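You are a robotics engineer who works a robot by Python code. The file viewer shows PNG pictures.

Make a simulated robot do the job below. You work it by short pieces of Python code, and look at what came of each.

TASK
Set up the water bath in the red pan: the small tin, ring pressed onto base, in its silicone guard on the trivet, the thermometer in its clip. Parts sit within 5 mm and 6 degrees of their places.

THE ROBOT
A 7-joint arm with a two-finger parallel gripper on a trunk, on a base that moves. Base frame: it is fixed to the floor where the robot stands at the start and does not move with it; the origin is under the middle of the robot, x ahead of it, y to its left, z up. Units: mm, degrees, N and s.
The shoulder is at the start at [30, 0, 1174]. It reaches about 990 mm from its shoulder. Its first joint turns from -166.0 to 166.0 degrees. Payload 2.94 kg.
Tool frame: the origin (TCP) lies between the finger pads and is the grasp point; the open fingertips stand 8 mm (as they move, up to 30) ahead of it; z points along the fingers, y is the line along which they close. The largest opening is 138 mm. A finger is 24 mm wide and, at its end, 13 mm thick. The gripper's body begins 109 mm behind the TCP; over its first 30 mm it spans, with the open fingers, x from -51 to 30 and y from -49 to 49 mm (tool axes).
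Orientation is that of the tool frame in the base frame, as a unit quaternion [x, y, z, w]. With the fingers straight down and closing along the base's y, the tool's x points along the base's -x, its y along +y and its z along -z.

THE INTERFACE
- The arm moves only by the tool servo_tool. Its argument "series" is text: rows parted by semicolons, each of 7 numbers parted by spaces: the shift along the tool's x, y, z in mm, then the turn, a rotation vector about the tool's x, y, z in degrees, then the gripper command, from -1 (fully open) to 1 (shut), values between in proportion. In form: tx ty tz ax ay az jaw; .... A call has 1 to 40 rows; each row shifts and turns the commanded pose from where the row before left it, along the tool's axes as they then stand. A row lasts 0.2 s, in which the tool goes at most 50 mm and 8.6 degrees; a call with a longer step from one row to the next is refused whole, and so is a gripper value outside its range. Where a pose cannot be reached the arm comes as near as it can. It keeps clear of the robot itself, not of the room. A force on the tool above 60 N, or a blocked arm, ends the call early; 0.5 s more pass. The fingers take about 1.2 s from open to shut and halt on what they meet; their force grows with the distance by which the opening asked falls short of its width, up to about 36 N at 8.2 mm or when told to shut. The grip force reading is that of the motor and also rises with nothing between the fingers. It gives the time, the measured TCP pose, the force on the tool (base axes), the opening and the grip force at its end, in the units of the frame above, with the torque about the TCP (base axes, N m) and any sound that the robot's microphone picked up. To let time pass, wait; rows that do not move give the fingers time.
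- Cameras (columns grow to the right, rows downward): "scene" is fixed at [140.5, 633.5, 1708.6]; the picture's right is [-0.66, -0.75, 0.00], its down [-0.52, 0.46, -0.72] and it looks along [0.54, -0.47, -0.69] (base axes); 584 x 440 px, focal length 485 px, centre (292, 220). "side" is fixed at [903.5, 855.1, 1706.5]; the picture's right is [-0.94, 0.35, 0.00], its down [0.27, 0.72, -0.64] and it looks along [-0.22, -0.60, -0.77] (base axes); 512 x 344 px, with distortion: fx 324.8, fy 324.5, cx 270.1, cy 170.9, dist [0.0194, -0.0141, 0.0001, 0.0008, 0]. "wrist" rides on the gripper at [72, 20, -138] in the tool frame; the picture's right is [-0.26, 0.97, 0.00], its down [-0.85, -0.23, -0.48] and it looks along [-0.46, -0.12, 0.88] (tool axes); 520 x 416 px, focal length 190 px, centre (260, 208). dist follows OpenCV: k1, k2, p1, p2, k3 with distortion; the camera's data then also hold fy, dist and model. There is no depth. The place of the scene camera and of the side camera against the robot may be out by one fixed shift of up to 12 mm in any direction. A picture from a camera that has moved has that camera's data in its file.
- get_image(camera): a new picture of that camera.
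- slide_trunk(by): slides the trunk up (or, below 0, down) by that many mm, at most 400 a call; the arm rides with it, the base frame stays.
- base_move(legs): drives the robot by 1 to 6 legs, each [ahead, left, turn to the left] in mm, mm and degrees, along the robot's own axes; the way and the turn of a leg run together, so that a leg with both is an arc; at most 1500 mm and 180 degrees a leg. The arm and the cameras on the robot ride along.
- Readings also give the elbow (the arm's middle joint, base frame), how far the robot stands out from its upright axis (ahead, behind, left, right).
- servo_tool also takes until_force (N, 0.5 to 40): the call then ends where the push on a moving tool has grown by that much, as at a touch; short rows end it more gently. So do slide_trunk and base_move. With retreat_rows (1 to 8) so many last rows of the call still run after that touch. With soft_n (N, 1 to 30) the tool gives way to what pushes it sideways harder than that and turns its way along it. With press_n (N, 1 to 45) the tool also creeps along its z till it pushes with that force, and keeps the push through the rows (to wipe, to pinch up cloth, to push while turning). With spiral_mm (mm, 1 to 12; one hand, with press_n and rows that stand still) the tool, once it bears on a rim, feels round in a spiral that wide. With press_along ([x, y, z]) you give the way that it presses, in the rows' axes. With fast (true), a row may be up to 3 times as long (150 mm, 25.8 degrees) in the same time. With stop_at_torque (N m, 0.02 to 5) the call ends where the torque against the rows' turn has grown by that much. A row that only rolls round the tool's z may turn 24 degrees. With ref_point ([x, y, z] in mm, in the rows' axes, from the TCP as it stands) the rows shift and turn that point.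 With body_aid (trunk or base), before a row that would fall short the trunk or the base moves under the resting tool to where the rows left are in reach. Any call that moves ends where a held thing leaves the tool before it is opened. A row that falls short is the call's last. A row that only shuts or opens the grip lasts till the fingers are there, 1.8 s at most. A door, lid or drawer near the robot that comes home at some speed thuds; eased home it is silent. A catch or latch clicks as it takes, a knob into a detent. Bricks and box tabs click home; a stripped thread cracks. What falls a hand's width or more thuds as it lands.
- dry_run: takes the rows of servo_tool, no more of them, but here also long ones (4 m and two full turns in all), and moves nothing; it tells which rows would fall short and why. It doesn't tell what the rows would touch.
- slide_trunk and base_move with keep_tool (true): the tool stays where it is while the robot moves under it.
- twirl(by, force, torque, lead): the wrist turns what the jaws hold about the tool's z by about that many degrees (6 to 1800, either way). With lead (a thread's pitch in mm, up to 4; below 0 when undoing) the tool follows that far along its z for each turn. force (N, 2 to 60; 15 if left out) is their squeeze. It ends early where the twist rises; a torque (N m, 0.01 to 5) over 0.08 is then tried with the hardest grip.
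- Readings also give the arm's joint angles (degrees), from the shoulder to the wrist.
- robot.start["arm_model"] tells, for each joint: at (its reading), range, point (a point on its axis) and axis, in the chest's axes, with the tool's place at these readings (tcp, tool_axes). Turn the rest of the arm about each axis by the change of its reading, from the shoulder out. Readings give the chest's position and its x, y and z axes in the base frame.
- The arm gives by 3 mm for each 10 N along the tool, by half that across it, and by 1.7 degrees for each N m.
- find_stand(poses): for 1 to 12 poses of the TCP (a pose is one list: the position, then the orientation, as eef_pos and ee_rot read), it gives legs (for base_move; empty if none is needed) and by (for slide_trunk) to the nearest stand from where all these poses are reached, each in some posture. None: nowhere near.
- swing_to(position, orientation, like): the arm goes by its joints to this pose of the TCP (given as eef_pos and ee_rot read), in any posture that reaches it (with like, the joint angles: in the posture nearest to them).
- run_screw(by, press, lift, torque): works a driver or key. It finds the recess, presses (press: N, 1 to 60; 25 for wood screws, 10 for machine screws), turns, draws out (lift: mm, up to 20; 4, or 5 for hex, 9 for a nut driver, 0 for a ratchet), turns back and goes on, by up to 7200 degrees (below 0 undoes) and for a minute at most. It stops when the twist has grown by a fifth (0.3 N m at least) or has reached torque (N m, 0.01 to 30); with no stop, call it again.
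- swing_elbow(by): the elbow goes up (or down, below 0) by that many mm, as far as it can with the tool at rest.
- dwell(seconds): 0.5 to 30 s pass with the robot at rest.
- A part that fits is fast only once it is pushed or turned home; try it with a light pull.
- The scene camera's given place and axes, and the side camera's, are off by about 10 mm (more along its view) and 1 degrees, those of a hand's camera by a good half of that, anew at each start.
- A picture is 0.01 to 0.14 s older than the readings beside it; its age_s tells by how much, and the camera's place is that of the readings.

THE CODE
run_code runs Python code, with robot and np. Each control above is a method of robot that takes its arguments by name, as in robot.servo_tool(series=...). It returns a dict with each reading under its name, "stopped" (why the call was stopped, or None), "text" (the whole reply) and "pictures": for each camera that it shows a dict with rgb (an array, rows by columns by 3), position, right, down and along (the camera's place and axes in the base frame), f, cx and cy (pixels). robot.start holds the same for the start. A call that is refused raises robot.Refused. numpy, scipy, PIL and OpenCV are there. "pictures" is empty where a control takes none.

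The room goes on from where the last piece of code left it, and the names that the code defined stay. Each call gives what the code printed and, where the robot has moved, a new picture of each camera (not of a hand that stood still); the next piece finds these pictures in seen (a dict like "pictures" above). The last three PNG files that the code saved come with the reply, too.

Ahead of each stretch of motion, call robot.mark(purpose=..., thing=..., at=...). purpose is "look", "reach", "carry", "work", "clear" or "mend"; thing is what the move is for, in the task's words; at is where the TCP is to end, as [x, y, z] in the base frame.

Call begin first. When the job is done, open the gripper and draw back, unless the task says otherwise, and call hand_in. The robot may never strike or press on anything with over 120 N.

Request:
begin()

```text
The code runs in /workdir/runs/start0.
t: 0.0
eef_pos: [428.5, -54.6, 1177.2]
ee_rot: [0.001, 1.0, -0.001, -0.001]
ft_force: [0.5, 0.1, 0.1]
ft_torque: [-0.02, 0.0, 0.01]
finger_gap: 138.0
finger_force: 0.1
joint angles: [-26.1, 5.1, -36.0, 104.8, 3.2, 71.1, -10.9]
elbow: [93.0, 8.2, 1529.7]
trunk travel left (down, up): [-395.0, 59.0]
robot x, y, heading: [-0.7, 3.3, -0.3]
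stands out: [480.0, 283.0, 283.0, 283.0]
chest position: [-0.2, -1.2, 1173.4]
chest axes: [[1.0, 0.0, 0.0], [0.0, 1.0, 0.0], [0.0, 0.0, 1.0]]
at 0 s; pictures: scene, wrist, side
```

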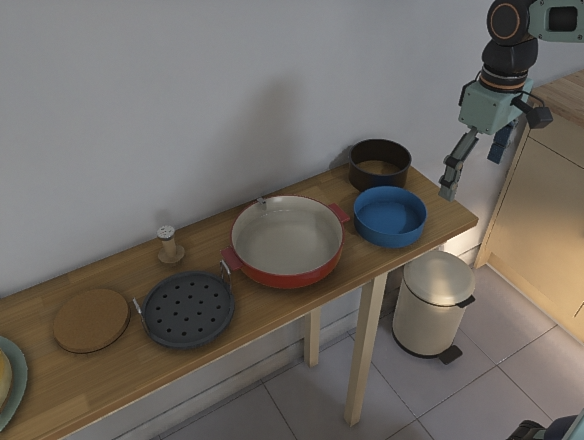

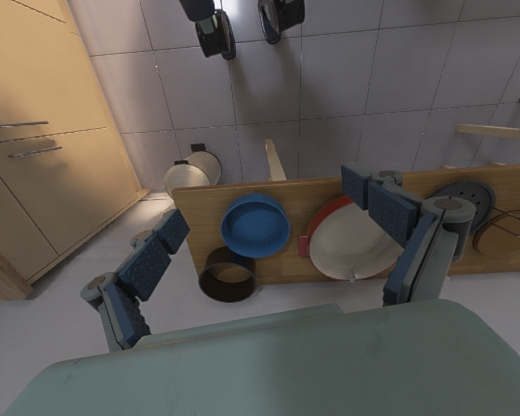

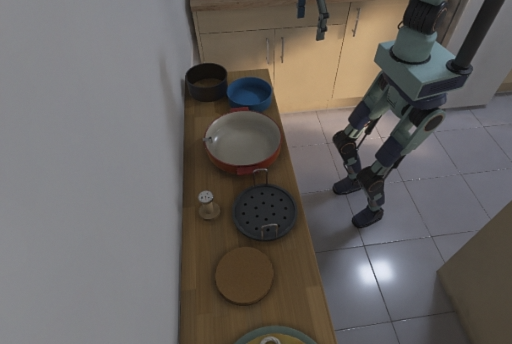

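```python
from PIL import Image
import cv2
print(robot.start.keys())
for k,v in robot.start.items():
    if k!='pictures': print(k, v)
P=robot.start['pictures']
for k,v in P.items():
    print(k,{a:b for a,b in v.items() if a!='rgb'})
def crop(p,box,s,name):
    im=Image.fromarray(p['rgb']).crop(box)
    im=im.resize((int(im.width*s),int(im.height*s)),Image.BICUBIC); im.save(name)
crop(P['scene'],(200,120,460,310),5,'a.png')
crop(P['scene'],(0,200,260,440),5,'b.png')
crop(P['side'],(160,50,330,344),4.5,'c.png')
```

```text
dict_keys(['stopped', 'text', 't', 'eef_pos', 'ee_rot', 'ft_force', 'ft_torque', 'finger_gap', 'finger_force', 'joint angles', 'elbow', 'trunk travel left (down, up)', 'robot x, y, heading', 'stands out', 'chest position', 'chest axes', 'pictures', 'arm_model'])
stopped None
text t: 0.0
eef_pos: [428.5, -54.6, 1177.2]
ee_rot: [0.001, 1.0, -0.001, -0.001]
ft_force: [0.5, 0.1, 0.1]
ft_torque: [-0.02, 0.0, 0.01]
finger_gap: 138.0
finger_force: 0.1
joint angles: [-26.1, 5.1, -36.0, 104.8, 3.2, 71.1, -10.9]
elbow: [93.0, 8.2, 1529.7]
trunk travel left (down, up): [-395.0, 59.0]
robot x, y, heading: [-0.7, 3.3, -0.3]
stands out: [480.0, 283.0, 283.0, 283.0]
chest position: [-0.2, -1.2, 1173.4]
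chest axes: [[1.0, 0.0, 0.0], [0.0, 1.0, 0.0], [0.0, 0.0, 1.0]]
t 0.0
eef_pos [428.5, -54.6, 1177.2]
ee_rot [0.001, 1.0, -0.001, -0.001]
ft_force [0.5, 0.1, 0.1]
ft_torque [-0.02, 0.0, 0.01]
finger_gap 138.0
finger_force 0.1
joint angles [-26.1, 5.1, -36.0, 104.8, 3.2, 71.1, -10.9]
elbow [93.0, 8.2, 1529.7]
trunk travel left (down, up) [-395.0, 59.0]
robot x, y, heading [-0.7, 3.3, -0.3]
stands out [480.0, 283.0, 283.0, 283.0]
chest position [-0.2, -1.2, 1173.4]
chest axes [[1.0, 0.0, 0.0], [0.0, 1.0, 0.0], [0.0, 0.0, 1.0]]
arm_model {'at': [-26.1, 5.15, -36.05, 104.75, 3.2, 71.09, -10.88], 'range': [[-164.0, 164.0], [-84.0, 118.0], [-147.0, 147.0], [2.0, 147.0], [-164.0, 164.0], [-115.0, 115.0], [-172.0, 172.0]], 'point': [[30.0, 0.0, -140.0], [30.0, 0.0, 0.0], [38.7, 4.3, 107.6], [92.6, 8.3, 356.1], [207.9, -11.9, 352.1], [429.0, -54.4, 275.0], [429.0, -54.4, 205.0]], 'axis': [[0.0, 0.0, -1.0], [-0.44, 0.898, 0.0], [0.0806, 0.0395, 0.996], [0.1706, 0.9839, -0.0528], [0.9291, -0.1785, -0.3238], [0.1887, 0.982, 0.0], [0.0002, 0.0, -1.0]], 'slides': [False, False, False, False, False, False, False], 'tcp': [429.1, -54.4, 3.0], 'tool_axes': [[-1.0, -0.0001, -0.0002], [-0.0001, 1.0, 0.0], [0.0002, 0.0, -1.0]]}
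scene {'position': array([ 140.5,  633.5, 1708.6]), 'right': array([-0.6576, -0.7533,  0.    ]), 'down': array([-0.5214,  0.4552, -0.7218]), 'along': array([ 0.5437, -0.4747, -0.6921]), 'f': 485.3, 'cx': 292.0, 'cy': 220.0, 'age_s': 0.079}
wrist {'position': array([ 358.2,  -35.1, 1316.3]), 'right': array([2.632e-01, 9.647e-01, 2.000e-04]), 'down': array([ 0.8484, -0.2316,  0.476 ]), 'along': array([ 0.4593, -0.1251, -0.8794]), 'f': 189.7, 'cx': 260.0, 'cy': 208.0, 'age_s': 0.105}
side {'position': array([ 903.5,  855.1, 1706.5]), 'right': array([-0.938 ,  0.3466,  0.    ]), 'down': array([ 0.2673,  0.7234, -0.6366]), 'along': array([-0.2206, -0.5972, -0.7712]), 'f': 324.8, 'cx': 270.1, 'cy': 170.9, 'fy': 324.5, 'dist': array([ 0.0194, -0.0141,  0.0001,  0.0008,  0.    ]), 'model': 'radial', 'age_s': 0.077}
at 0 s; pictures: a.png, b.png, c.png
```

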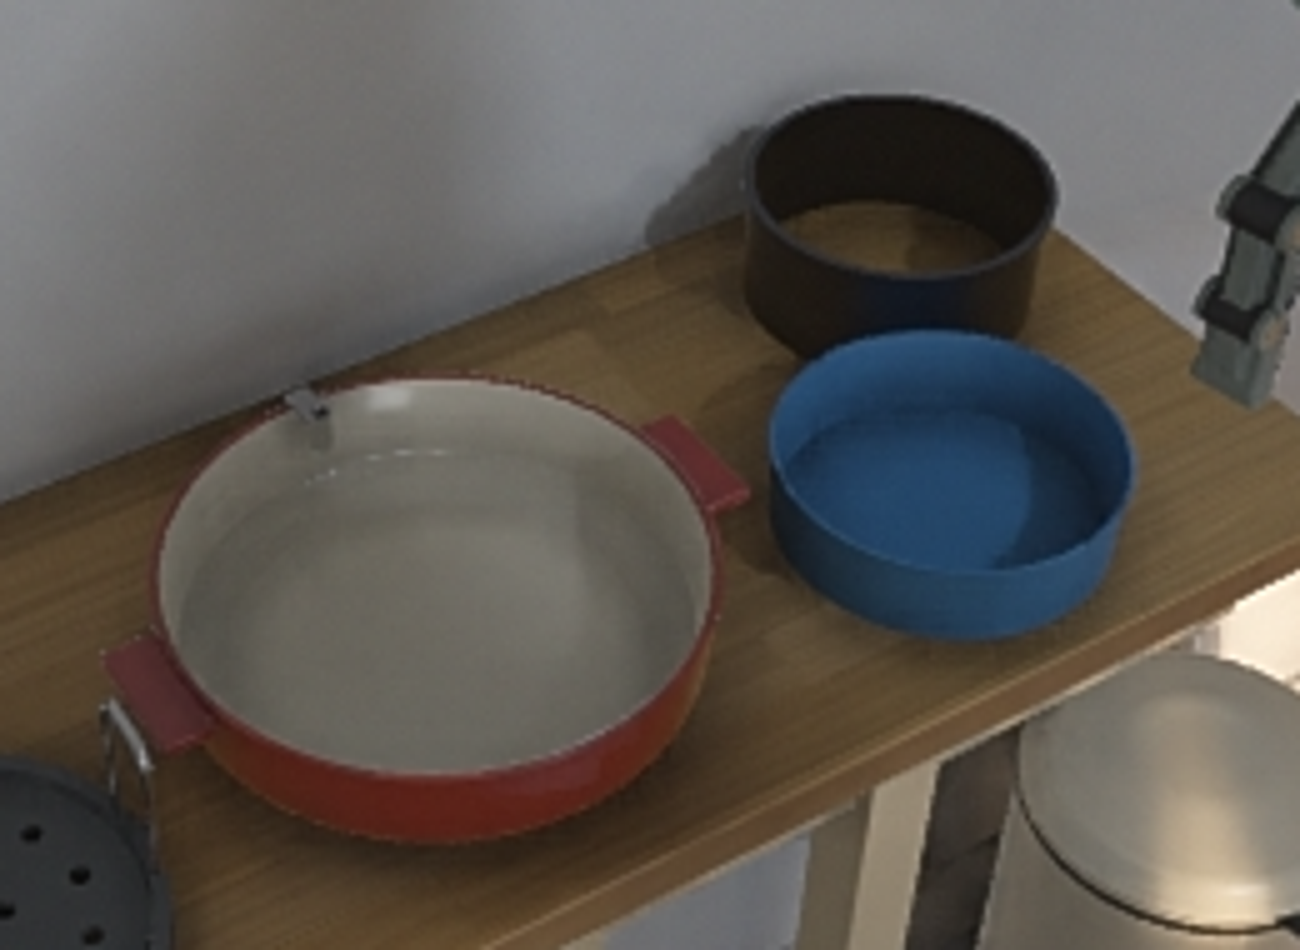

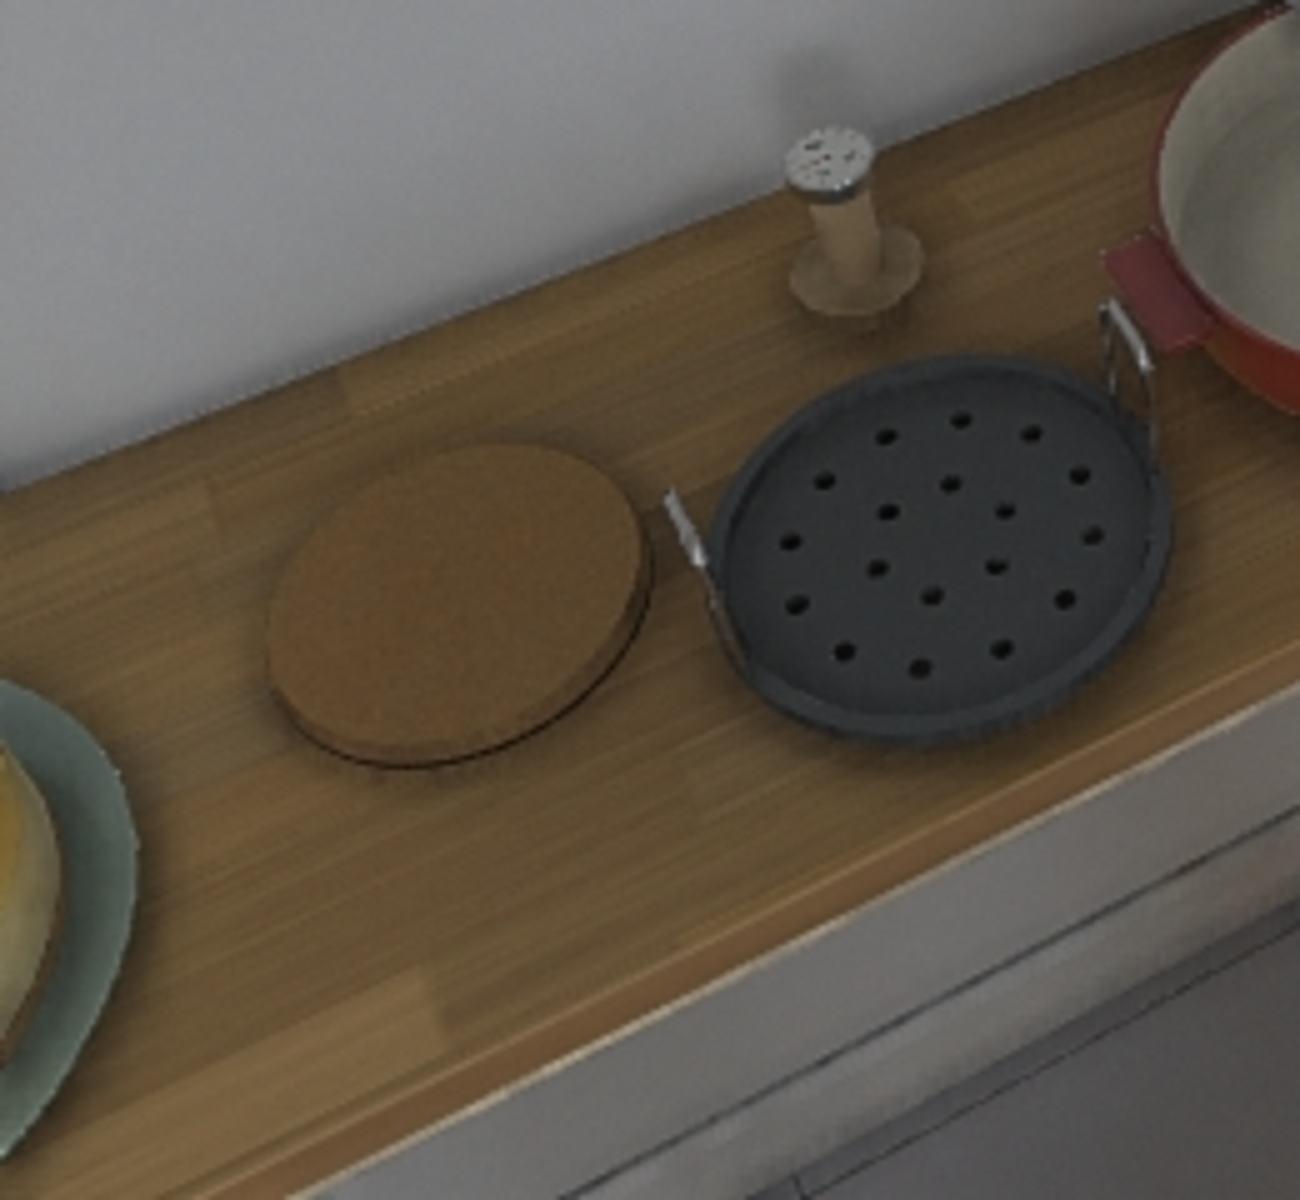

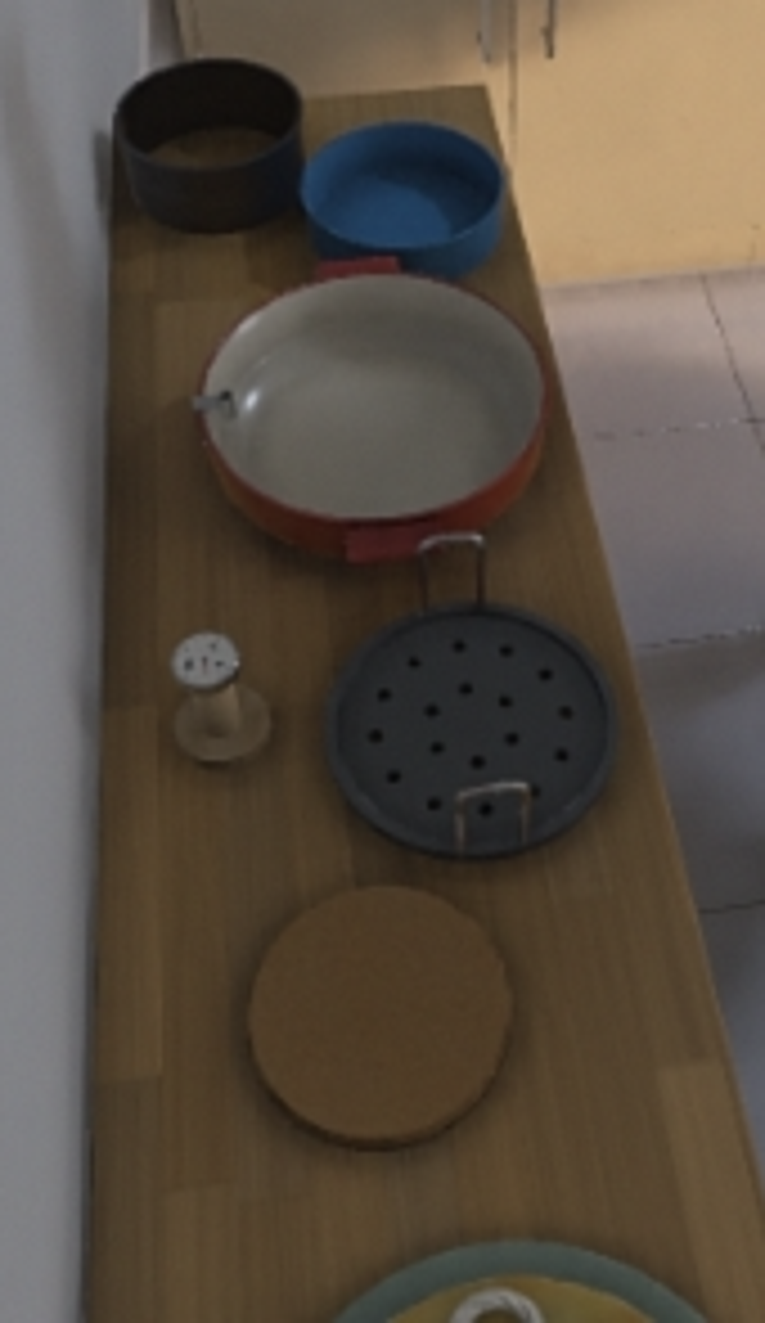

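```python
from scipy.spatial.transform import Rotation as Rot
from scipy.optimize import least_squares
np.set_printoptions(precision=2,suppress=True,linewidth=150)
def camR(p): return np.array([p['right'],p['down'],p['along']],float)
def proj(p,X):
    X=np.atleast_2d(np.array(X,float)); c=(X-np.array(p['position']))@camR(p).T
    x=c[:,0]/c[:,2]; y=c[:,1]/c[:,2]
    if 'dist' in p:
        k1,k2,p1,p2,k3=p['dist']; r2=x*x+y*y; rad=1+k1*r2+k2*r2**2+k3*r2**3
        x,y=x*rad+2*p1*x*y+p2*(r2+2*x*x), y*rad+p1*(r2+2*y*y)+2*p2*x*y
    return np.stack([p['f']*x+p['cx'],p.get('fy',p['f'])*y+p['cy']],1)
def ray(p,uv):
    uv=np.atleast_2d(np.array(uv,float))
    xd=(uv[:,0]-p['cx'])/p['f']; yd=(uv[:,1]-p['cy'])/p.get('fy',p['f']); x,y=xd.copy(),yd.copy()
    if 'dist' in p:
        k1,k2,p1,p2,k3=p['dist']
        for i in range(8):
            r2=x*x+y*y; rad=1+k1*r2+k2*r2**2+k3*r2**3
            x,y=(xd-2*p1*x*y-p2*(r2+2*x*x))/rad,(yd-p1*(r2+2*y*y)-2*p2*x*y)/rad
    d=np.stack([x,y,np.ones_like(x)],1)@camR(p)
    return d/np.linalg.norm(d,axis=1,keepdims=True)
def onz(p,uv,z):
    d=ray(p,uv); o=np.array(p['position']); return o+d*((z-o[2])/d[:,2])[:,None]
def tri(obs):
    A=np.zeros((3,3));b=np.zeros(3)
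    for p,uv in obs:
        d=ray(p,uv)[0]; M=np.eye(3)-np.outer(d,d); A+=M; b+=M@np.array(p['position'])
    X=np.linalg.solve(A,b)
    return X,[ (proj(p,X)[0]-uv).round(1) for p,uv in obs]
S,D,W=P['scene'],P['side'],P['wrist']
sa=lambda x,y:(200+x/5,120+y/5); sb=lambda x,y:(x/5,200+y/5); dc=lambda x,y:(160+x/4.5,50+y/4.5)
print('thermo',tri([(S,sb(829,158)),(D,dc(204,659))]))
print('trivet c',tri([(S,sb(941,540)),(D,dc(474,725))]))
print('base c',tri([(S,sb(458,597)),(D,dc(381,1012))]))
print('clip',tri([(S,sa(317,410)),(D,dc(226,401))]))
print('pan c',tri([(S,sa(437,572)),(D,dc(374,395))]))
print('ring c',tri([(S,sa(902,185)),(D,dc(209,112))]))
print('guard c',tri([(S,sa(952,450)),(D,dc(404,187))]))
print('handle R',tri([(S,sb(1130,335)),(D,dc(453,538))]))
print('handle L',tri([(S,sb(686,527)),(D,dc(493,790))]))
print('table corner',tri([(S,(479,219)),(D,dc(486,86)),(W,(173,190))]))
crop(W,(160,150,520,320),4,'a.png')
crop(D,(160,220,370,344),6,'b.png')
```

```text
thermo (array([886.65, 335.09, 972.46]), [array([ 4.1, -8.6]), array([4.1, 6.4])])
trivet c (array([734.14, 387.35, 896.37]), [array([ 4.5, -8.2]), array([3.6, 5.3])])
base c (array([845.65, 545.84, 887.13]), [array([ 6.2, -8.9]), array([4.7, 6.8])])
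clip (array([823.72, 117.33, 969.3 ]), [array([ 2.6, -6.8]), array([2.6, 4.7])])
pan c (array([720.23, 132.08, 952.36]), [array([ 3. , -7.5]), array([2.7, 4.8])])
ring c (array([ 757.42, -213.39,  976.48]), [array([ 2.2, -6.7]), array([2.1, 4.5])])
guard c (array([ 624.05, -102.13,  947.37]), [array([ 2.2, -6. ]), array([1.8, 3.7])])
handle R (array([715.53, 297.46, 974.36]), [array([ 4.1, -8.8]), array([3.6, 5.6])])
handle L (array([752.51, 475.24, 966.36]), [array([ 5.6, -9.2]), array([4.5, 6.3])])
table corner (array([ 483.36, -283.83,  899.02]), [array([ 4.1, -3.9]), array([2. , 3.5]), array([0.8, 3.5])])
at 0 s; pictures: a.png, b.png
```

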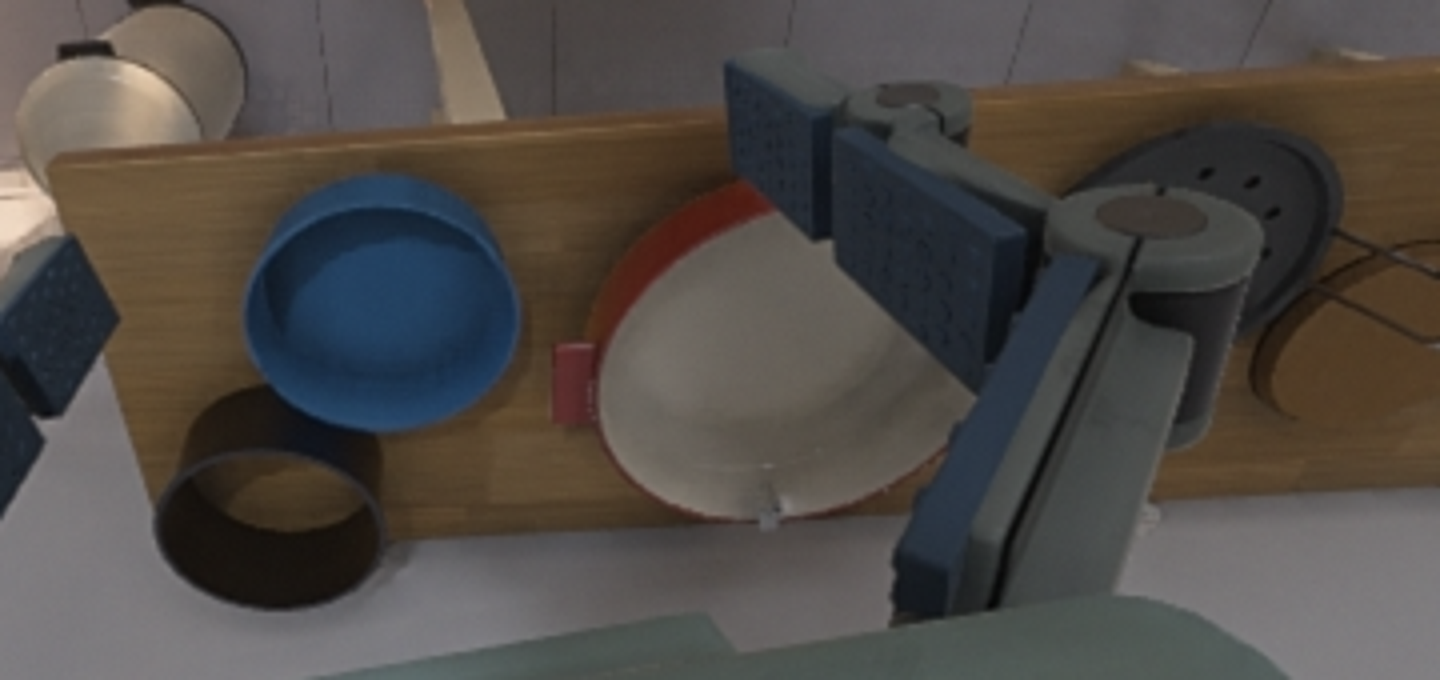

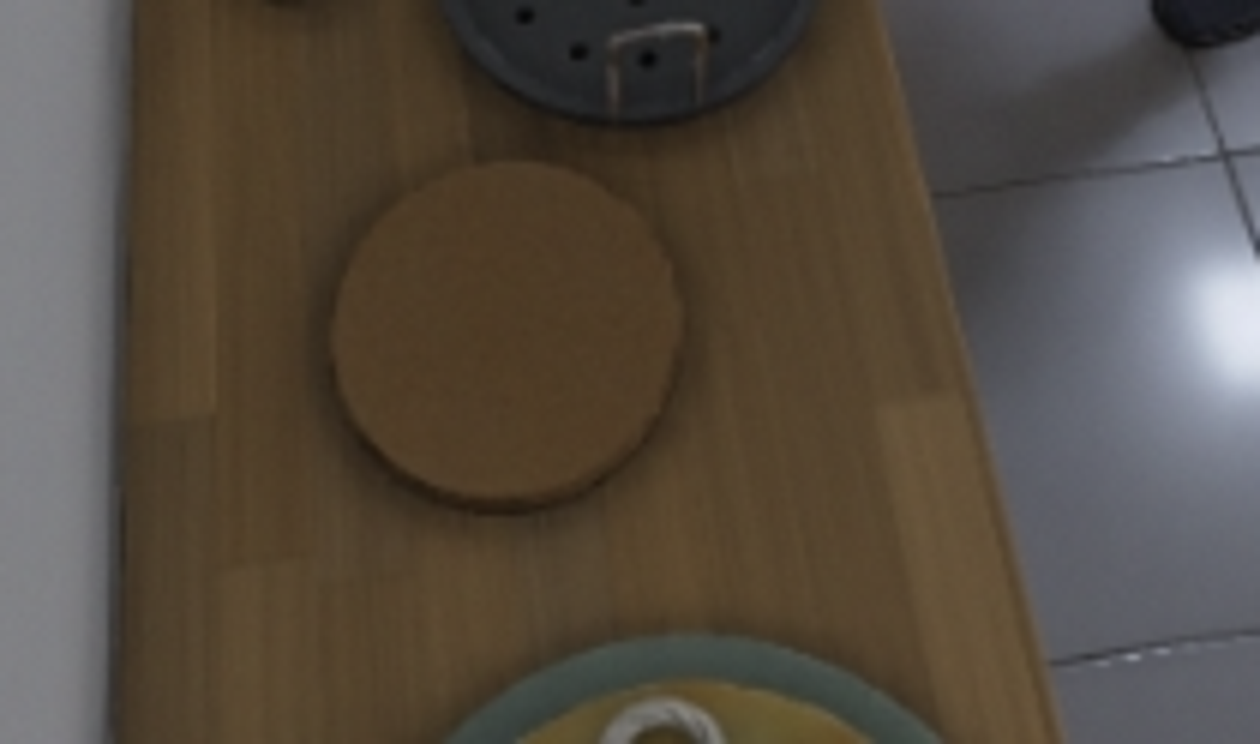

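```python
wa=lambda x,y:(160+x/4,150+y/4)
for z in (880,890,900):
    E=onz(W,[wa(55,165),wa(700,120),wa(1400,70)],z); print(z,E, np.degrees(np.arctan2(E[2,0]-E[0,0],E[2,1]-E[0,1])))
    E=onz(W,[wa(400,540),wa(880,517),wa(1400,487)],z); print(' back',E, np.degrees(np.arctan2(E[2,0]-E[0,0],E[2,1]-E[0,1])))
E=onz(S,[sb(220,1190),sb(1290,645),sa(1290,540)],885);print(E, np.degrees(np.arctan2(E[0,0]-E[2,0],E[0,1]-E[2,1])))
E=onz(D,[dc(486,86),dc(760,1200)],885);print(E, np.degrees(np.arctan2(E[1,0]-E[0,0],E[1,1]-E[0,1])))
def fitc(pts):
    A=np.c_[2*pts[:,:2],np.ones(len(pts))]; b=(pts[:,:2]**2).sum(1); s=np.linalg.lstsq(A,b,rcond=None)[0]
    return s[0],s[1],np.sqrt(s[2]+s[0]**2+s[1]**2)
ringW=[wa(*q) for q in [(156,523),(200,468),(270,453),(345,473),(385,530),(350,588),(280,608),(200,585)]]
ringS=[sa(*q) for q in [(748,180),(790,117),(885,95),(990,120),(1056,195),(1010,255),(915,276),(800,245)]]
guardW=[wa(*q) for q in [(246,315),(290,235),(385,205),(475,237),(519,315),(480,398),(385,430),(290,402)]]
guardS=[sa(*q) for q in [(772,440),(820,360),(930,332),(1060,365),(1133,465),(1085,547),(975,572),(840,535)]]
panW=[wa(*q) for q in [(600,385),(640,300),(700,245),(770,212),(640,478),(740,517),(850,500),(935,452)]]
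panS=[sa(*q) for q in [(160,575),(230,445),(430,378),(620,425),(711,565),(630,718),(430,773),(230,705)]]
for n,a,b in (('ring',ringW,ringS),('guard',guardW,guardS),('pan',panW,panS)):
    for z in (930,945,960,975):
        print(n,z,np.array(fitc(onz(W,a,z))),np.array(fitc(onz(S,b,z))))
```

```text
880 [[ 483.53 -292.31  880.  ]
 [ 559.51   98.37  880.  ]
 [ 636.25  496.82  880.  ]] 10.952932587261698
 back [[ 869.2  -174.42  880.  ]
 [ 946.45  212.89  880.  ]
 [1020.24  613.08  880.  ]] 10.857770478015206
890 [[ 480.66 -286.42  890.  ]
 [ 554.89   95.31  890.  ]
 [ 629.88  484.62  890.  ]] 10.952932587261708
 back [[ 857.48 -171.22  890.  ]
 [ 932.97  207.21  890.  ]
 [1005.07  598.22  890.  ]] 10.85777047801521
900 [[ 477.79 -280.52  900.  ]
 [ 550.28   92.25  900.  ]
 [ 623.51  472.43  900.  ]] 10.952932587261696
 back [[ 845.77 -168.03  900.  ]
 [ 919.48  201.53  900.  ]
 [ 989.89  583.36  900.  ]] 10.857770478015226
[[ 663.61  726.48  885.  ]
 [ 596.22  325.27  885.  ]
 [ 503.36 -214.51  885.  ]] 9.664840805899525
[[ 475.14 -331.52  885.  ]
 [ 693.5   690.81  885.  ]] 12.056812167023983
ring 930 [ 780.73 -248.16   82.93] [ 782.73 -241.29   81.12]
ring 945 [ 764.32 -239.89   79.71] [ 770.36 -224.44   79.56]
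ring 960 [ 747.91 -231.61   76.49] [ 757.99 -207.58   78.  ]
ring 975 [ 731.51 -223.34   73.27] [ 745.62 -190.73   76.43]
guard 930 [ 622.43 -118.51   84.7 ] [ 626.58 -100.85   84.57]
guard 945 [ 612.17 -115.27   81.41] [617.21 -86.7   82.94]
guard 960 [ 601.91 -112.03   78.12] [607.85 -72.55  81.32]
guard 975 [ 591.65 -108.8    74.83] [598.48 -58.41  79.69]
pan 930 [730.89 131.05 128.06] [729.88 132.5  124.82]
pan 945 [716.42 124.59 123.09] [718.52 142.15 122.41]
pan 960 [701.95 118.14 118.12] [707.17 151.8  120.01]
pan 975 [687.47 111.69 113.14] [695.81 161.46 117.6 ]
at 0 s; pictures: none, as the robot has not moved
```

```python
print(onz(D,[(437,270),(470,343)],0))
print(onz(D,[(343,190),(365,220)],0))
th=np.radians(10.9); Vh=np.array([np.cos(th),-np.sin(th),0]); Uh=np.array([np.sin(th),np.cos(th),0])
def Rdown(yaw):  # yaw 0: start orientation; positive = turned to the left seen from above
    return Rot.from_euler('z',yaw,degrees=True)*Rot.from_quat([0,1,0,0])
poses=[[700,-225,940,*Rdown(-101).as_quat()],[775,560,940,*Rdown(-101).as_quat()],[890,335,1100,*Rdown(-11).as_quat()],[720,295,950,*Rdown(-11).as_quat()],[550,-105,910,*Rdown(-101).as_quat()]]
print(robot.find_stand(poses=[[float(x) for x in p] for p in poses])['text'])
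crop(D,(300,0,512,344),3,'a.png')
```

```text
[[-190.6   500.04   -0.  ]
 [-102.83  847.34    0.  ]]
[[  27.49 -151.58    0.  ]
 [  11.02   93.59    0.  ]]
legs: [[300.0, 225.0, 0.0]]
by: 0.0
at 0 s; pictures: scene, wrist, side, a.png
```

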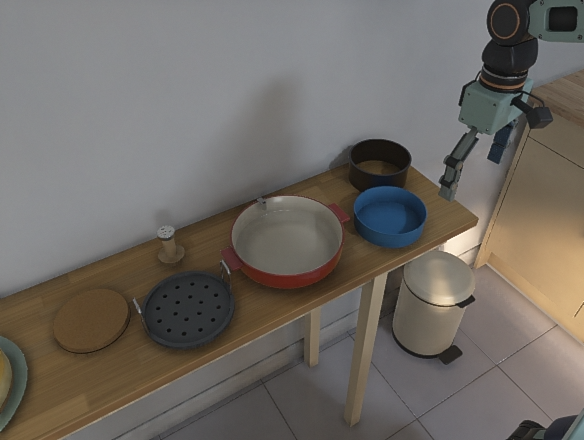

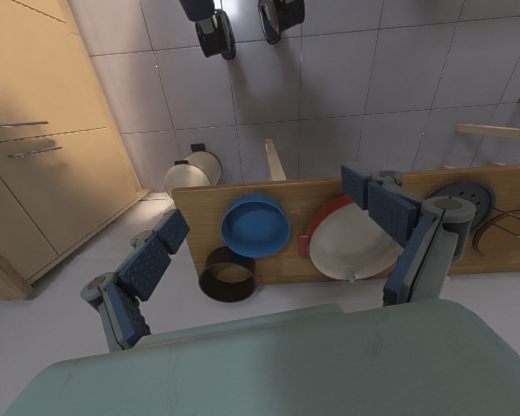

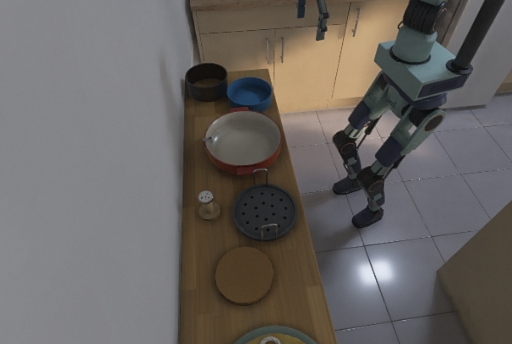

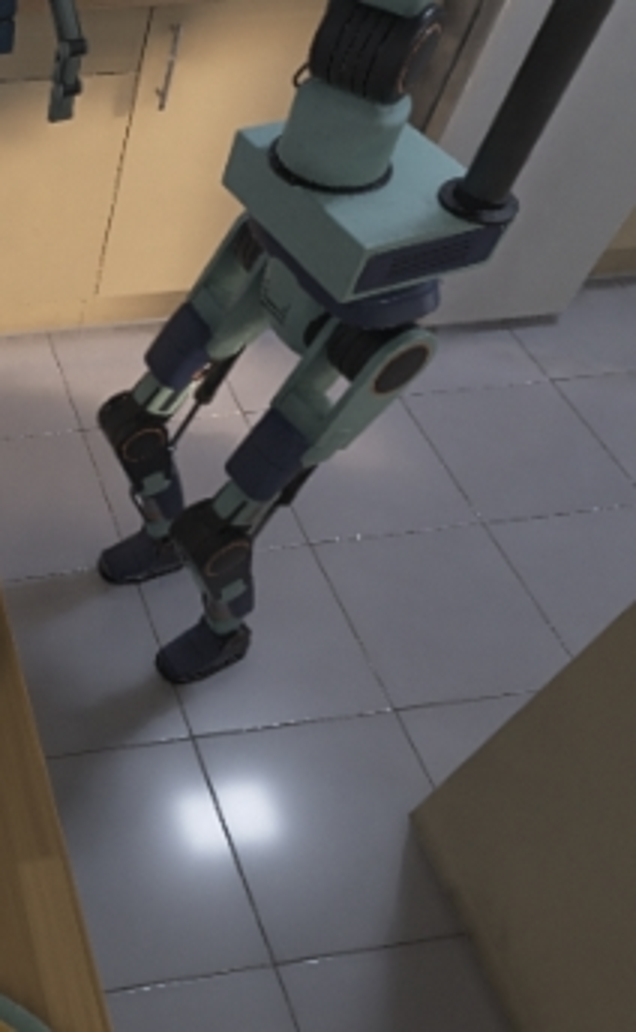

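```python
VIEWS={}  # name -> picture dict with tool pose
def keep(name,pics,r):
    for k,p in pics.items():
        q=dict(p); q['cam']=k; q['tp']=np.array(r['eef_pos'],float); q['tq']=np.array(r['ee_rot'],float); q['gap']=r['finger_gap']
        VIEWS[k[:2]+name]=q
keep('0',robot.start['pictures'],robot.start)
robot.mark(purpose='reach',thing='trivet',at=[668,122,1177])
r=robot.base_move(legs=[[230,277,-10.6]])
print(r['text'])
keep('1',r['pictures'],r)
for k,v in r['pictures'].items(): print(k,{a:b for a,b in v.items() if a!='rgb'})
```

```text
t: 3.1
eef_pos: [663.5, 121.6, 1177.4]
ee_rot: [0.092, 0.996, 0.0, 0.0]
ft_force: [-0.7, -0.1, -0.4]
ft_torque: [0.04, -0.02, 0.03]
finger_gap: 138.0
finger_force: 0.1
joint angles: [-26.1, 5.2, -36.1, 104.7, 3.2, 71.1, -10.9]
elbow: [347.5, 246.1, 1529.2]
trunk travel left (down, up): [-395.0, 59.0]
robot x, y, heading: [254.7, 252.1, -10.8]
stands out: [480.0, 283.0, 283.0, 283.0]
chest position: [252.6, 253.4, 1174.1]
chest axes: [[0.9828, -0.1849, 0.0001], [0.1849, 0.9828, 0.0003], [-0.0002, -0.0002, 1.0]]
at 3 s; pictures: scene, wrist, side
```

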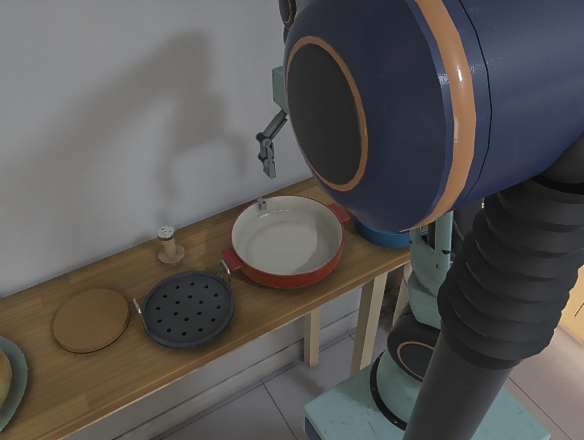

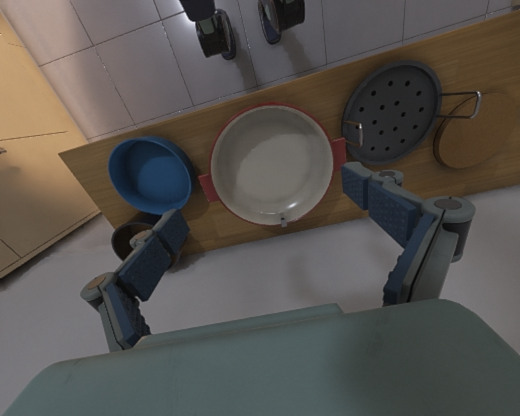

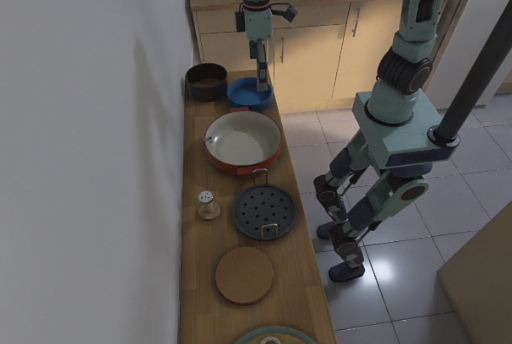

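```python
keep('1',seen,r)
for k,v in seen.items(): print(k,{a:b for a,b in v.items() if a!='rgb'})
crop(seen['wrist'],(320,45,520,195),7,'a.png')
crop(seen['wrist'],(185,90,365,240),7,'b.png')
crop(seen['wrist'],(50,120,230,280),7,'c.png')
def toolcam(p):
    R=Rot.from_quat(p['tq']).as_matrix()
    return R.T@(np.array(p['position'])-p['tp']), camR(p)@R
np.set_printoptions(precision=4)
print(toolcam(VIEWS['wr0'])); print(toolcam(VIEWS['wr1']))
```

```text
scene {'position': array([ 140.5,  633.5, 1708.6]), 'right': array([-0.66, -0.75,  0.  ]), 'down': array([-0.52,  0.46, -0.72]), 'along': array([ 0.54, -0.47, -0.69]), 'f': 485.3, 'cx': 292.0, 'cy': 220.0, 'age_s': 0.091}
wrist {'position': array([ 597.8,  154. , 1316.6]), 'right': array([0.44, 0.9 , 0.  ]), 'down': array([ 0.79, -0.38,  0.48]), 'along': array([ 0.43, -0.21, -0.88]), 'f': 189.7, 'cx': 260.0, 'cy': 208.0, 'age_s': 0.083}
side {'position': array([ 903.5,  855.1, 1706.5]), 'right': array([-0.94,  0.35,  0.  ]), 'down': array([ 0.27,  0.72, -0.64]), 'along': array([-0.22, -0.6 , -0.77]), 'f': 324.8, 'cx': 270.1, 'cy': 170.9, 'fy': 324.5, 'dist': array([ 0.02, -0.01,  0.  ,  0.  ,  0.  ]), 'model': 'radial', 'age_s': 0.088}
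(array([  70.6167,   19.081 , -138.9977]), array([[-0.2613,  0.9652, -0.0027],
       [-0.8479, -0.2309, -0.4772],
       [-0.4613, -0.1224,  0.8787]]))
(array([  70.5233,   19.8171, -139.2   ]), array([[-0.2643,  0.9644, -0.0003],
       [-0.8475, -0.2324, -0.4771],
       [-0.4603, -0.1259,  0.8788]]))
at 3 s; pictures: a.png, b.png, c.png
```

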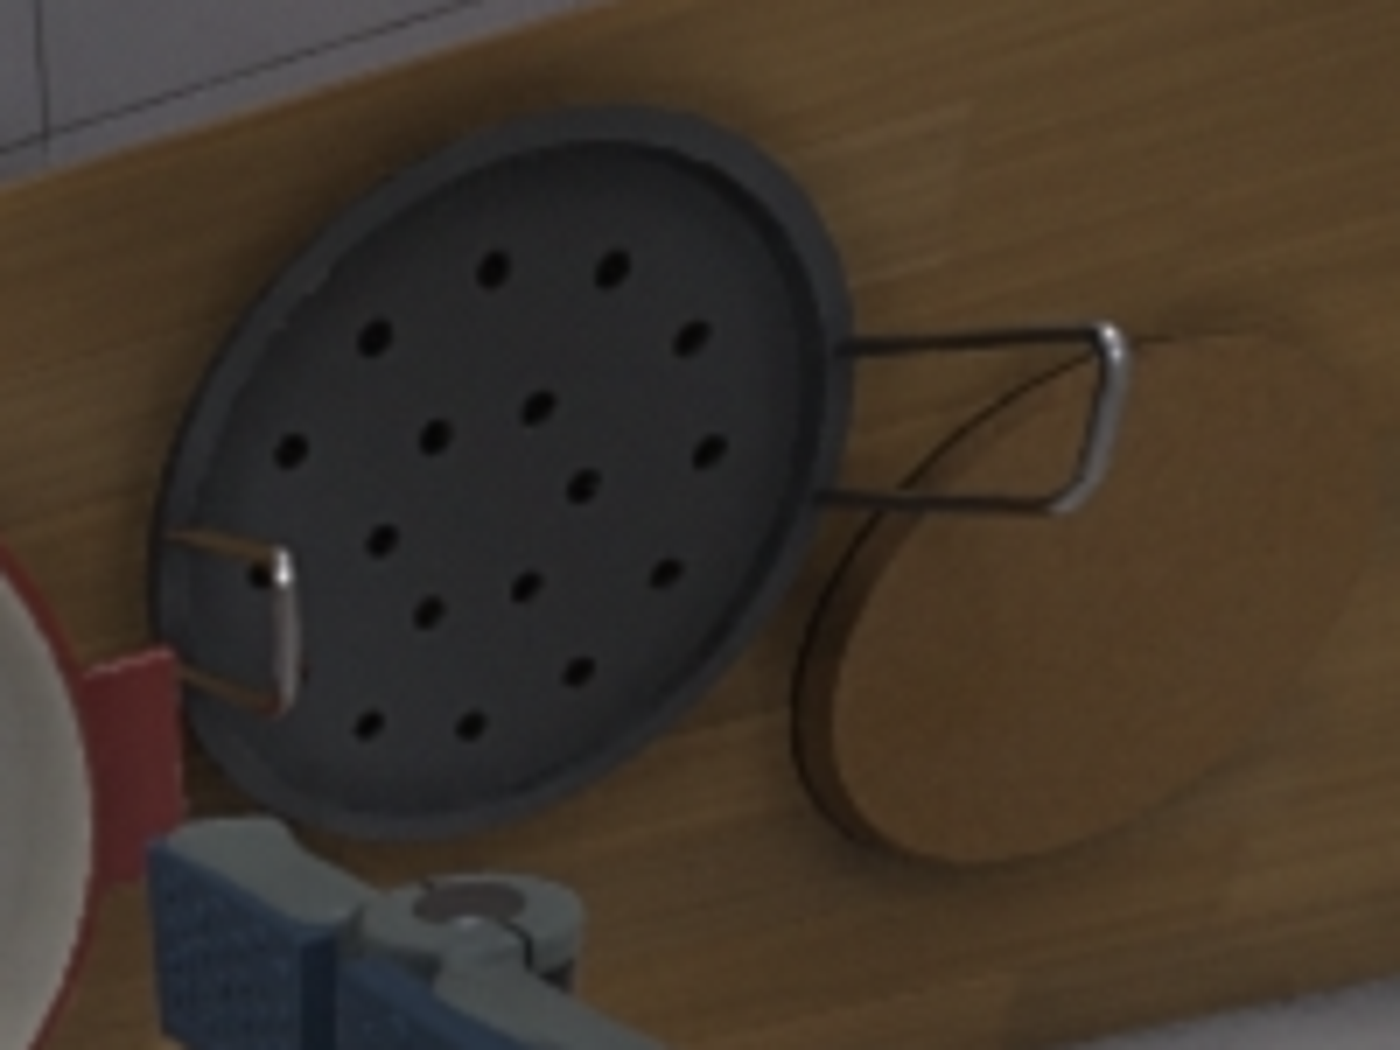

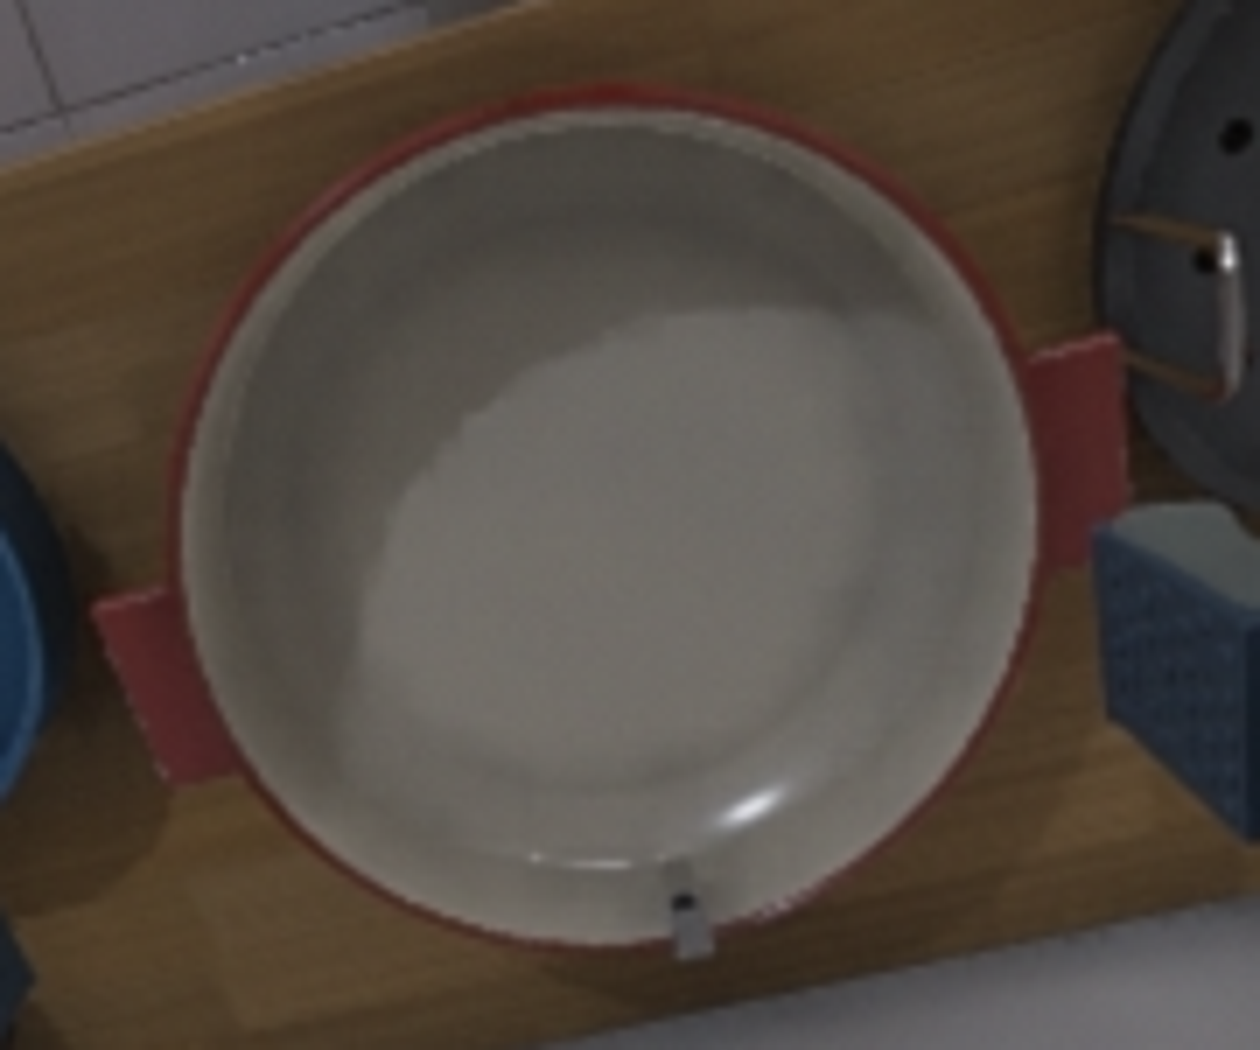

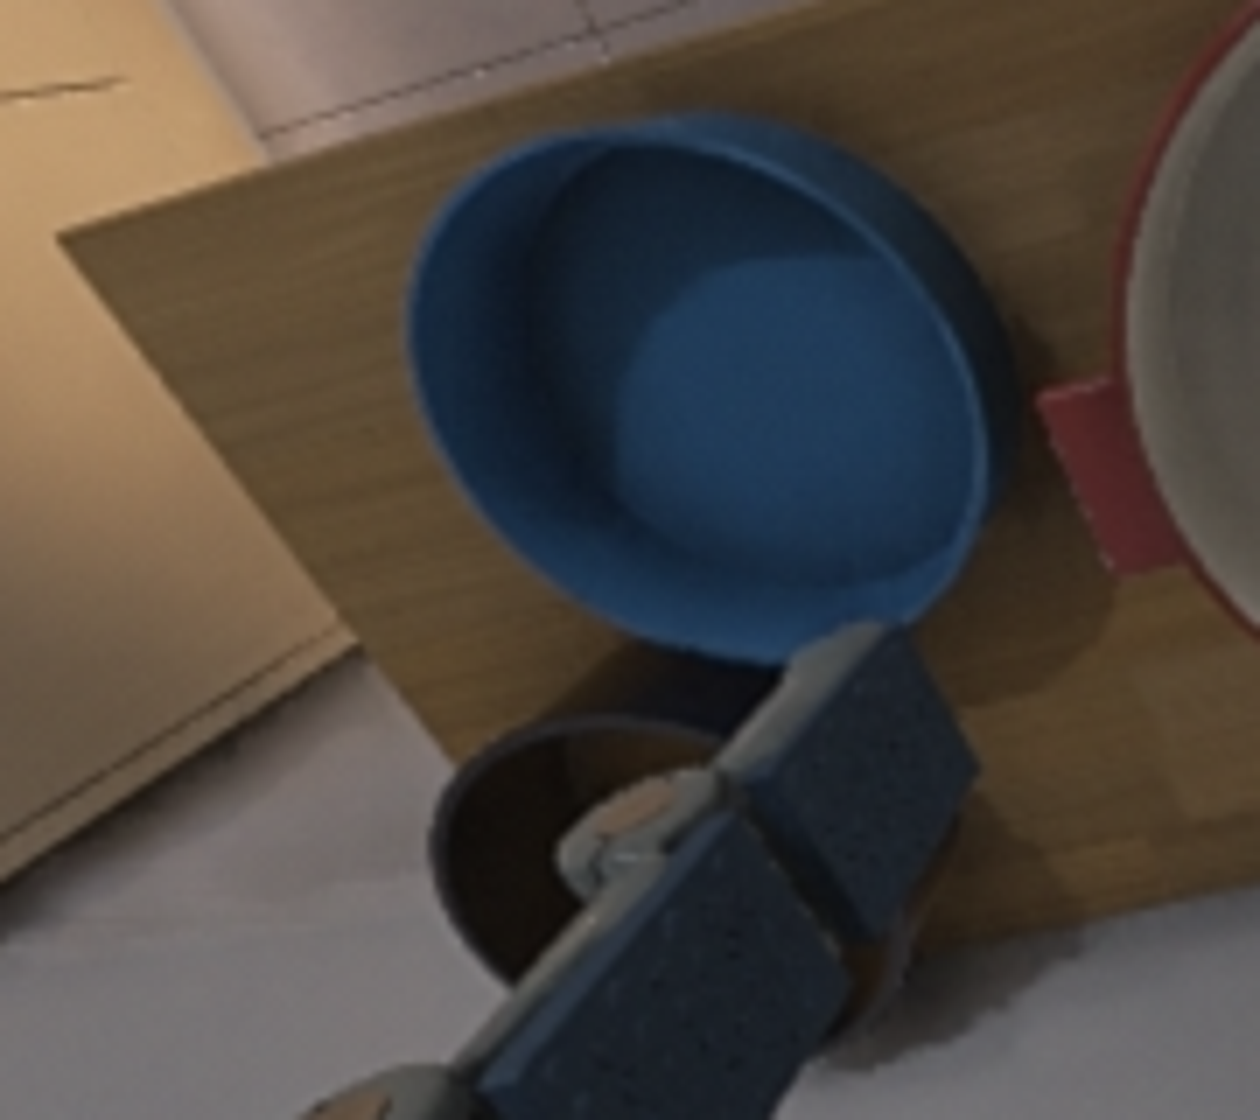

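```python
from scipy import ndimage as ndi
np.set_printoptions(precision=2)
PAR={'c_scene':np.zeros(6),'c_side':np.zeros(6),'c_wrist':np.zeros(6)}
PRI={'c_scene':(np.zeros(6),np.array([12,12,15,1,1,1.])),'c_side':(np.zeros(6),np.array([12,12,15,1,1,1.])),'c_wrist':(np.zeros(6),np.array([4,4,6,.5,.5,.5]))}
def cor(p,par=None):
    par=par or PAR
    if isinstance(p,str): p=VIEWS[p]
    c=par['c_'+p['cam']]; R=camR(p); u,s,vt=np.linalg.svd(R); R=u@vt
    q=dict(p); q['position']=np.array(p['position'])+R.T@c[:3]
    R2=Rot.from_rotvec(np.radians(c[3:])).as_matrix().T@R
    q['right'],q['down'],q['along']=R2; return q
def samp(img,uv):
    uv=np.asarray(uv); 
    if img.ndim==2: return ndi.map_coordinates(img,[uv[...,1]-.5,uv[...,0]-.5],order=3,mode='nearest')
    return np.stack([samp(img[...,i],uv) for i in range(3)],-1)
def blob(v,uv,rad=3.5,dark=True):
    g=VIEWS[v]['rgb'].astype(float).mean(2); uv=np.array(uv,float)
    if not dark: g=-g
    yy,xx=np.mgrid[:g.shape[0],:g.shape[1]]+.5
    for i in range(4):
        d=np.hypot(xx-uv[0],yy-uv[1]); bg=np.median(g[(d>rad)&(d<rad+1.5)]); m=d<=rad
        w=bg-g[m]; w=np.clip(w-0.25*w.max(),0,None); uv=np.array([(w*xx[m]).sum(),(w*yy[m]).sum()])/w.sum()
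    return uv
OBS={}  # key -> (function(par)->residuals)
def addpt(name,v,uv,sig=0.5,fn=None):
    uv=np.array(uv,float); fn=fn or (lambda par:par[name])
    OBS[(name,v)]=lambda par,C:((proj(C(v),fn(par))-uv)/sig).ravel()
def circ(c,a): return np.stack([c[0]+c[3]*np.cos(a),c[1]+c[3]*np.sin(a),c[2]+0*a],1)
def circres(p,c,uv):
    X=onz(p,uv,c[2]); a=np.arctan2(X[:,1]-c[1],X[:,0]-c[0])
    q=proj(p,circ(c,a)); t=proj(p,circ(c,a+1e-3))-q; t/=np.linalg.norm(t,axis=1,keepdims=True)
    return (uv-q)[:,0]*t[:,1]-(uv-q)[:,1]*t[:,0]
def addcirc(name,v,uv,sig=0.5,fn=None):
    uv=np.array(uv,float); fn=fn or (lambda par:par[name]); s=sig*max(1,np.sqrt(len(uv)/16))
    OBS[(name,v)]=lambda par,C:circres(C(v),fn(par),uv)/s
def solve(free=None,show=True,keys=None):
    free=free or list(PAR); sz=[len(PAR[k]) for k in free]; idx=np.cumsum([0]+sz); keys=keys or list(OBS)
    def un(x):
        par=dict(PAR)
        for k,a,b in zip(free,idx,idx[1:]): par[k]=x[a:b]
        return par
    def mk(par):
        ch={}
        def C(v):
            if v not in ch: ch[v]=cor(v,par)
            return ch[v]
        return C
    def f(x):
        par=un(x); C=mk(par)
        return np.concatenate([OBS[k](par,C) for k in keys]+[(par[k]-m)/s for k,(m,s) in PRI.items() if k in free])
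    s=least_squares(f,np.concatenate([PAR[k] for k in free]),loss='soft_l1',f_scale=2,x_scale='jac',max_nfev=40)
    PAR.update(un(s.x)); sd=np.sqrt(np.diag(np.linalg.pinv(s.jac.T@s.jac)))
    if show:
        for k,a,b in zip(free,idx,idx[1:]): print(k,PAR[k],'+-',sd[a:b])
        C=mk(PAR); print({k[0]+'/'+k[1]:round(float(np.sqrt(np.mean(OBS[k](PAR,C)**2))),1) for k in keys})
def holes(t): # x y z r1 r2 ph1 ph2
    a1=np.radians(t[5]+60*np.arange(6)); a2=np.radians(t[6]+30*np.arange(12))
    return np.r_[circ([t[0],t[1],t[2],t[3]],a1),circ([t[0],t[1],t[2],t[4]],a2)]
w1a=lambda x,y:(320+x/7,45+y/7); w1b=lambda x,y:(185+x/7,90+y/7); w1c=lambda x,y:(50+x/7,120+y/7)
H={'wr1':[w1a(*q) for q in [(493,268),(613,268),(692,337),(709,451),(666,573),(578,671),(470,726),(369,724),(291,451),(374,337),(435,437),(538,407),(583,486),(526,586),(428,612),(382,540)]],
   'sc0':[sb(*q) for q in [(886,437),(961,420),(1031,433),(1080,475),(1092,536),(1065,599),(1001,649),(920,668),(844,651),(797,604),(791,542),(824,481),(888,512),(950,484),(1005,511),(996,567),(932,596),(877,568)]],
   'si0':[dc(*q) for q in [(459,646),(506,651),(546,675),(566,712),(562,755),(434,804),(393,777),(375,736),(384,694),(414,662),(465,689),(505,701),(512,739),(477,762),(437,748),(431,711)]]}
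for v in H:
    H[v]=np.array([blob(v,q,{'wr1':3.8,'sc0':3,'si0':2.3}[v]) for q in H[v]])
    X=onz(VIEWS[v],H[v],880); c=X[-6:].mean(0); print(v,c,np.hypot(*(X-c)[:,:2].T),np.degrees(np.arctan2((X-c)[:,1],(X-c)[:,0])))
```

```text
wr1 [737.2  384.95 880.  ] [63.2  63.17 63.16 63.27 63.42 63.69 63.8  63.27 63.09 63.14 28.49 28.66 28.39 28.48 28.59 28.39] [ 169.19  139.12  109.3    79.18   49.23   19.31  -10.78  -40.62 -131.19 -161.04 -160.98  139.26   78.91   18.79  -40.58 -101.14]
sc0 [734.02 400.5  880.  ] [62.52 62.49 63.09 62.69 62.64 61.96 62.2  62.14 62.33 62.68 62.46 61.79 28.18 28.49 28.21 27.99 28.39 28.09] [ -10.21  -39.89  -69.8   -99.63 -129.72 -159.48  170.04  139.68  109.62   80.19   50.3    20.18   19.11  -39.7  -101.01 -160.81  140.05   79.67]
si0 [735.99 356.01 880.  ] [64.79 64.32 64.34 63.77 63.64 64.27 63.98 63.85 64.1  64.39 28.82 28.83 28.79 29.06 28.7  28.86] [-102.06 -131.46 -161.54  168.48  138.04   48.33   18.33  -12.3   -42.07  -71.86 -102.12 -161.23  137.36   78.13   18.24  -42.44]
at 3 s; pictures: none, as the robot has not moved
```

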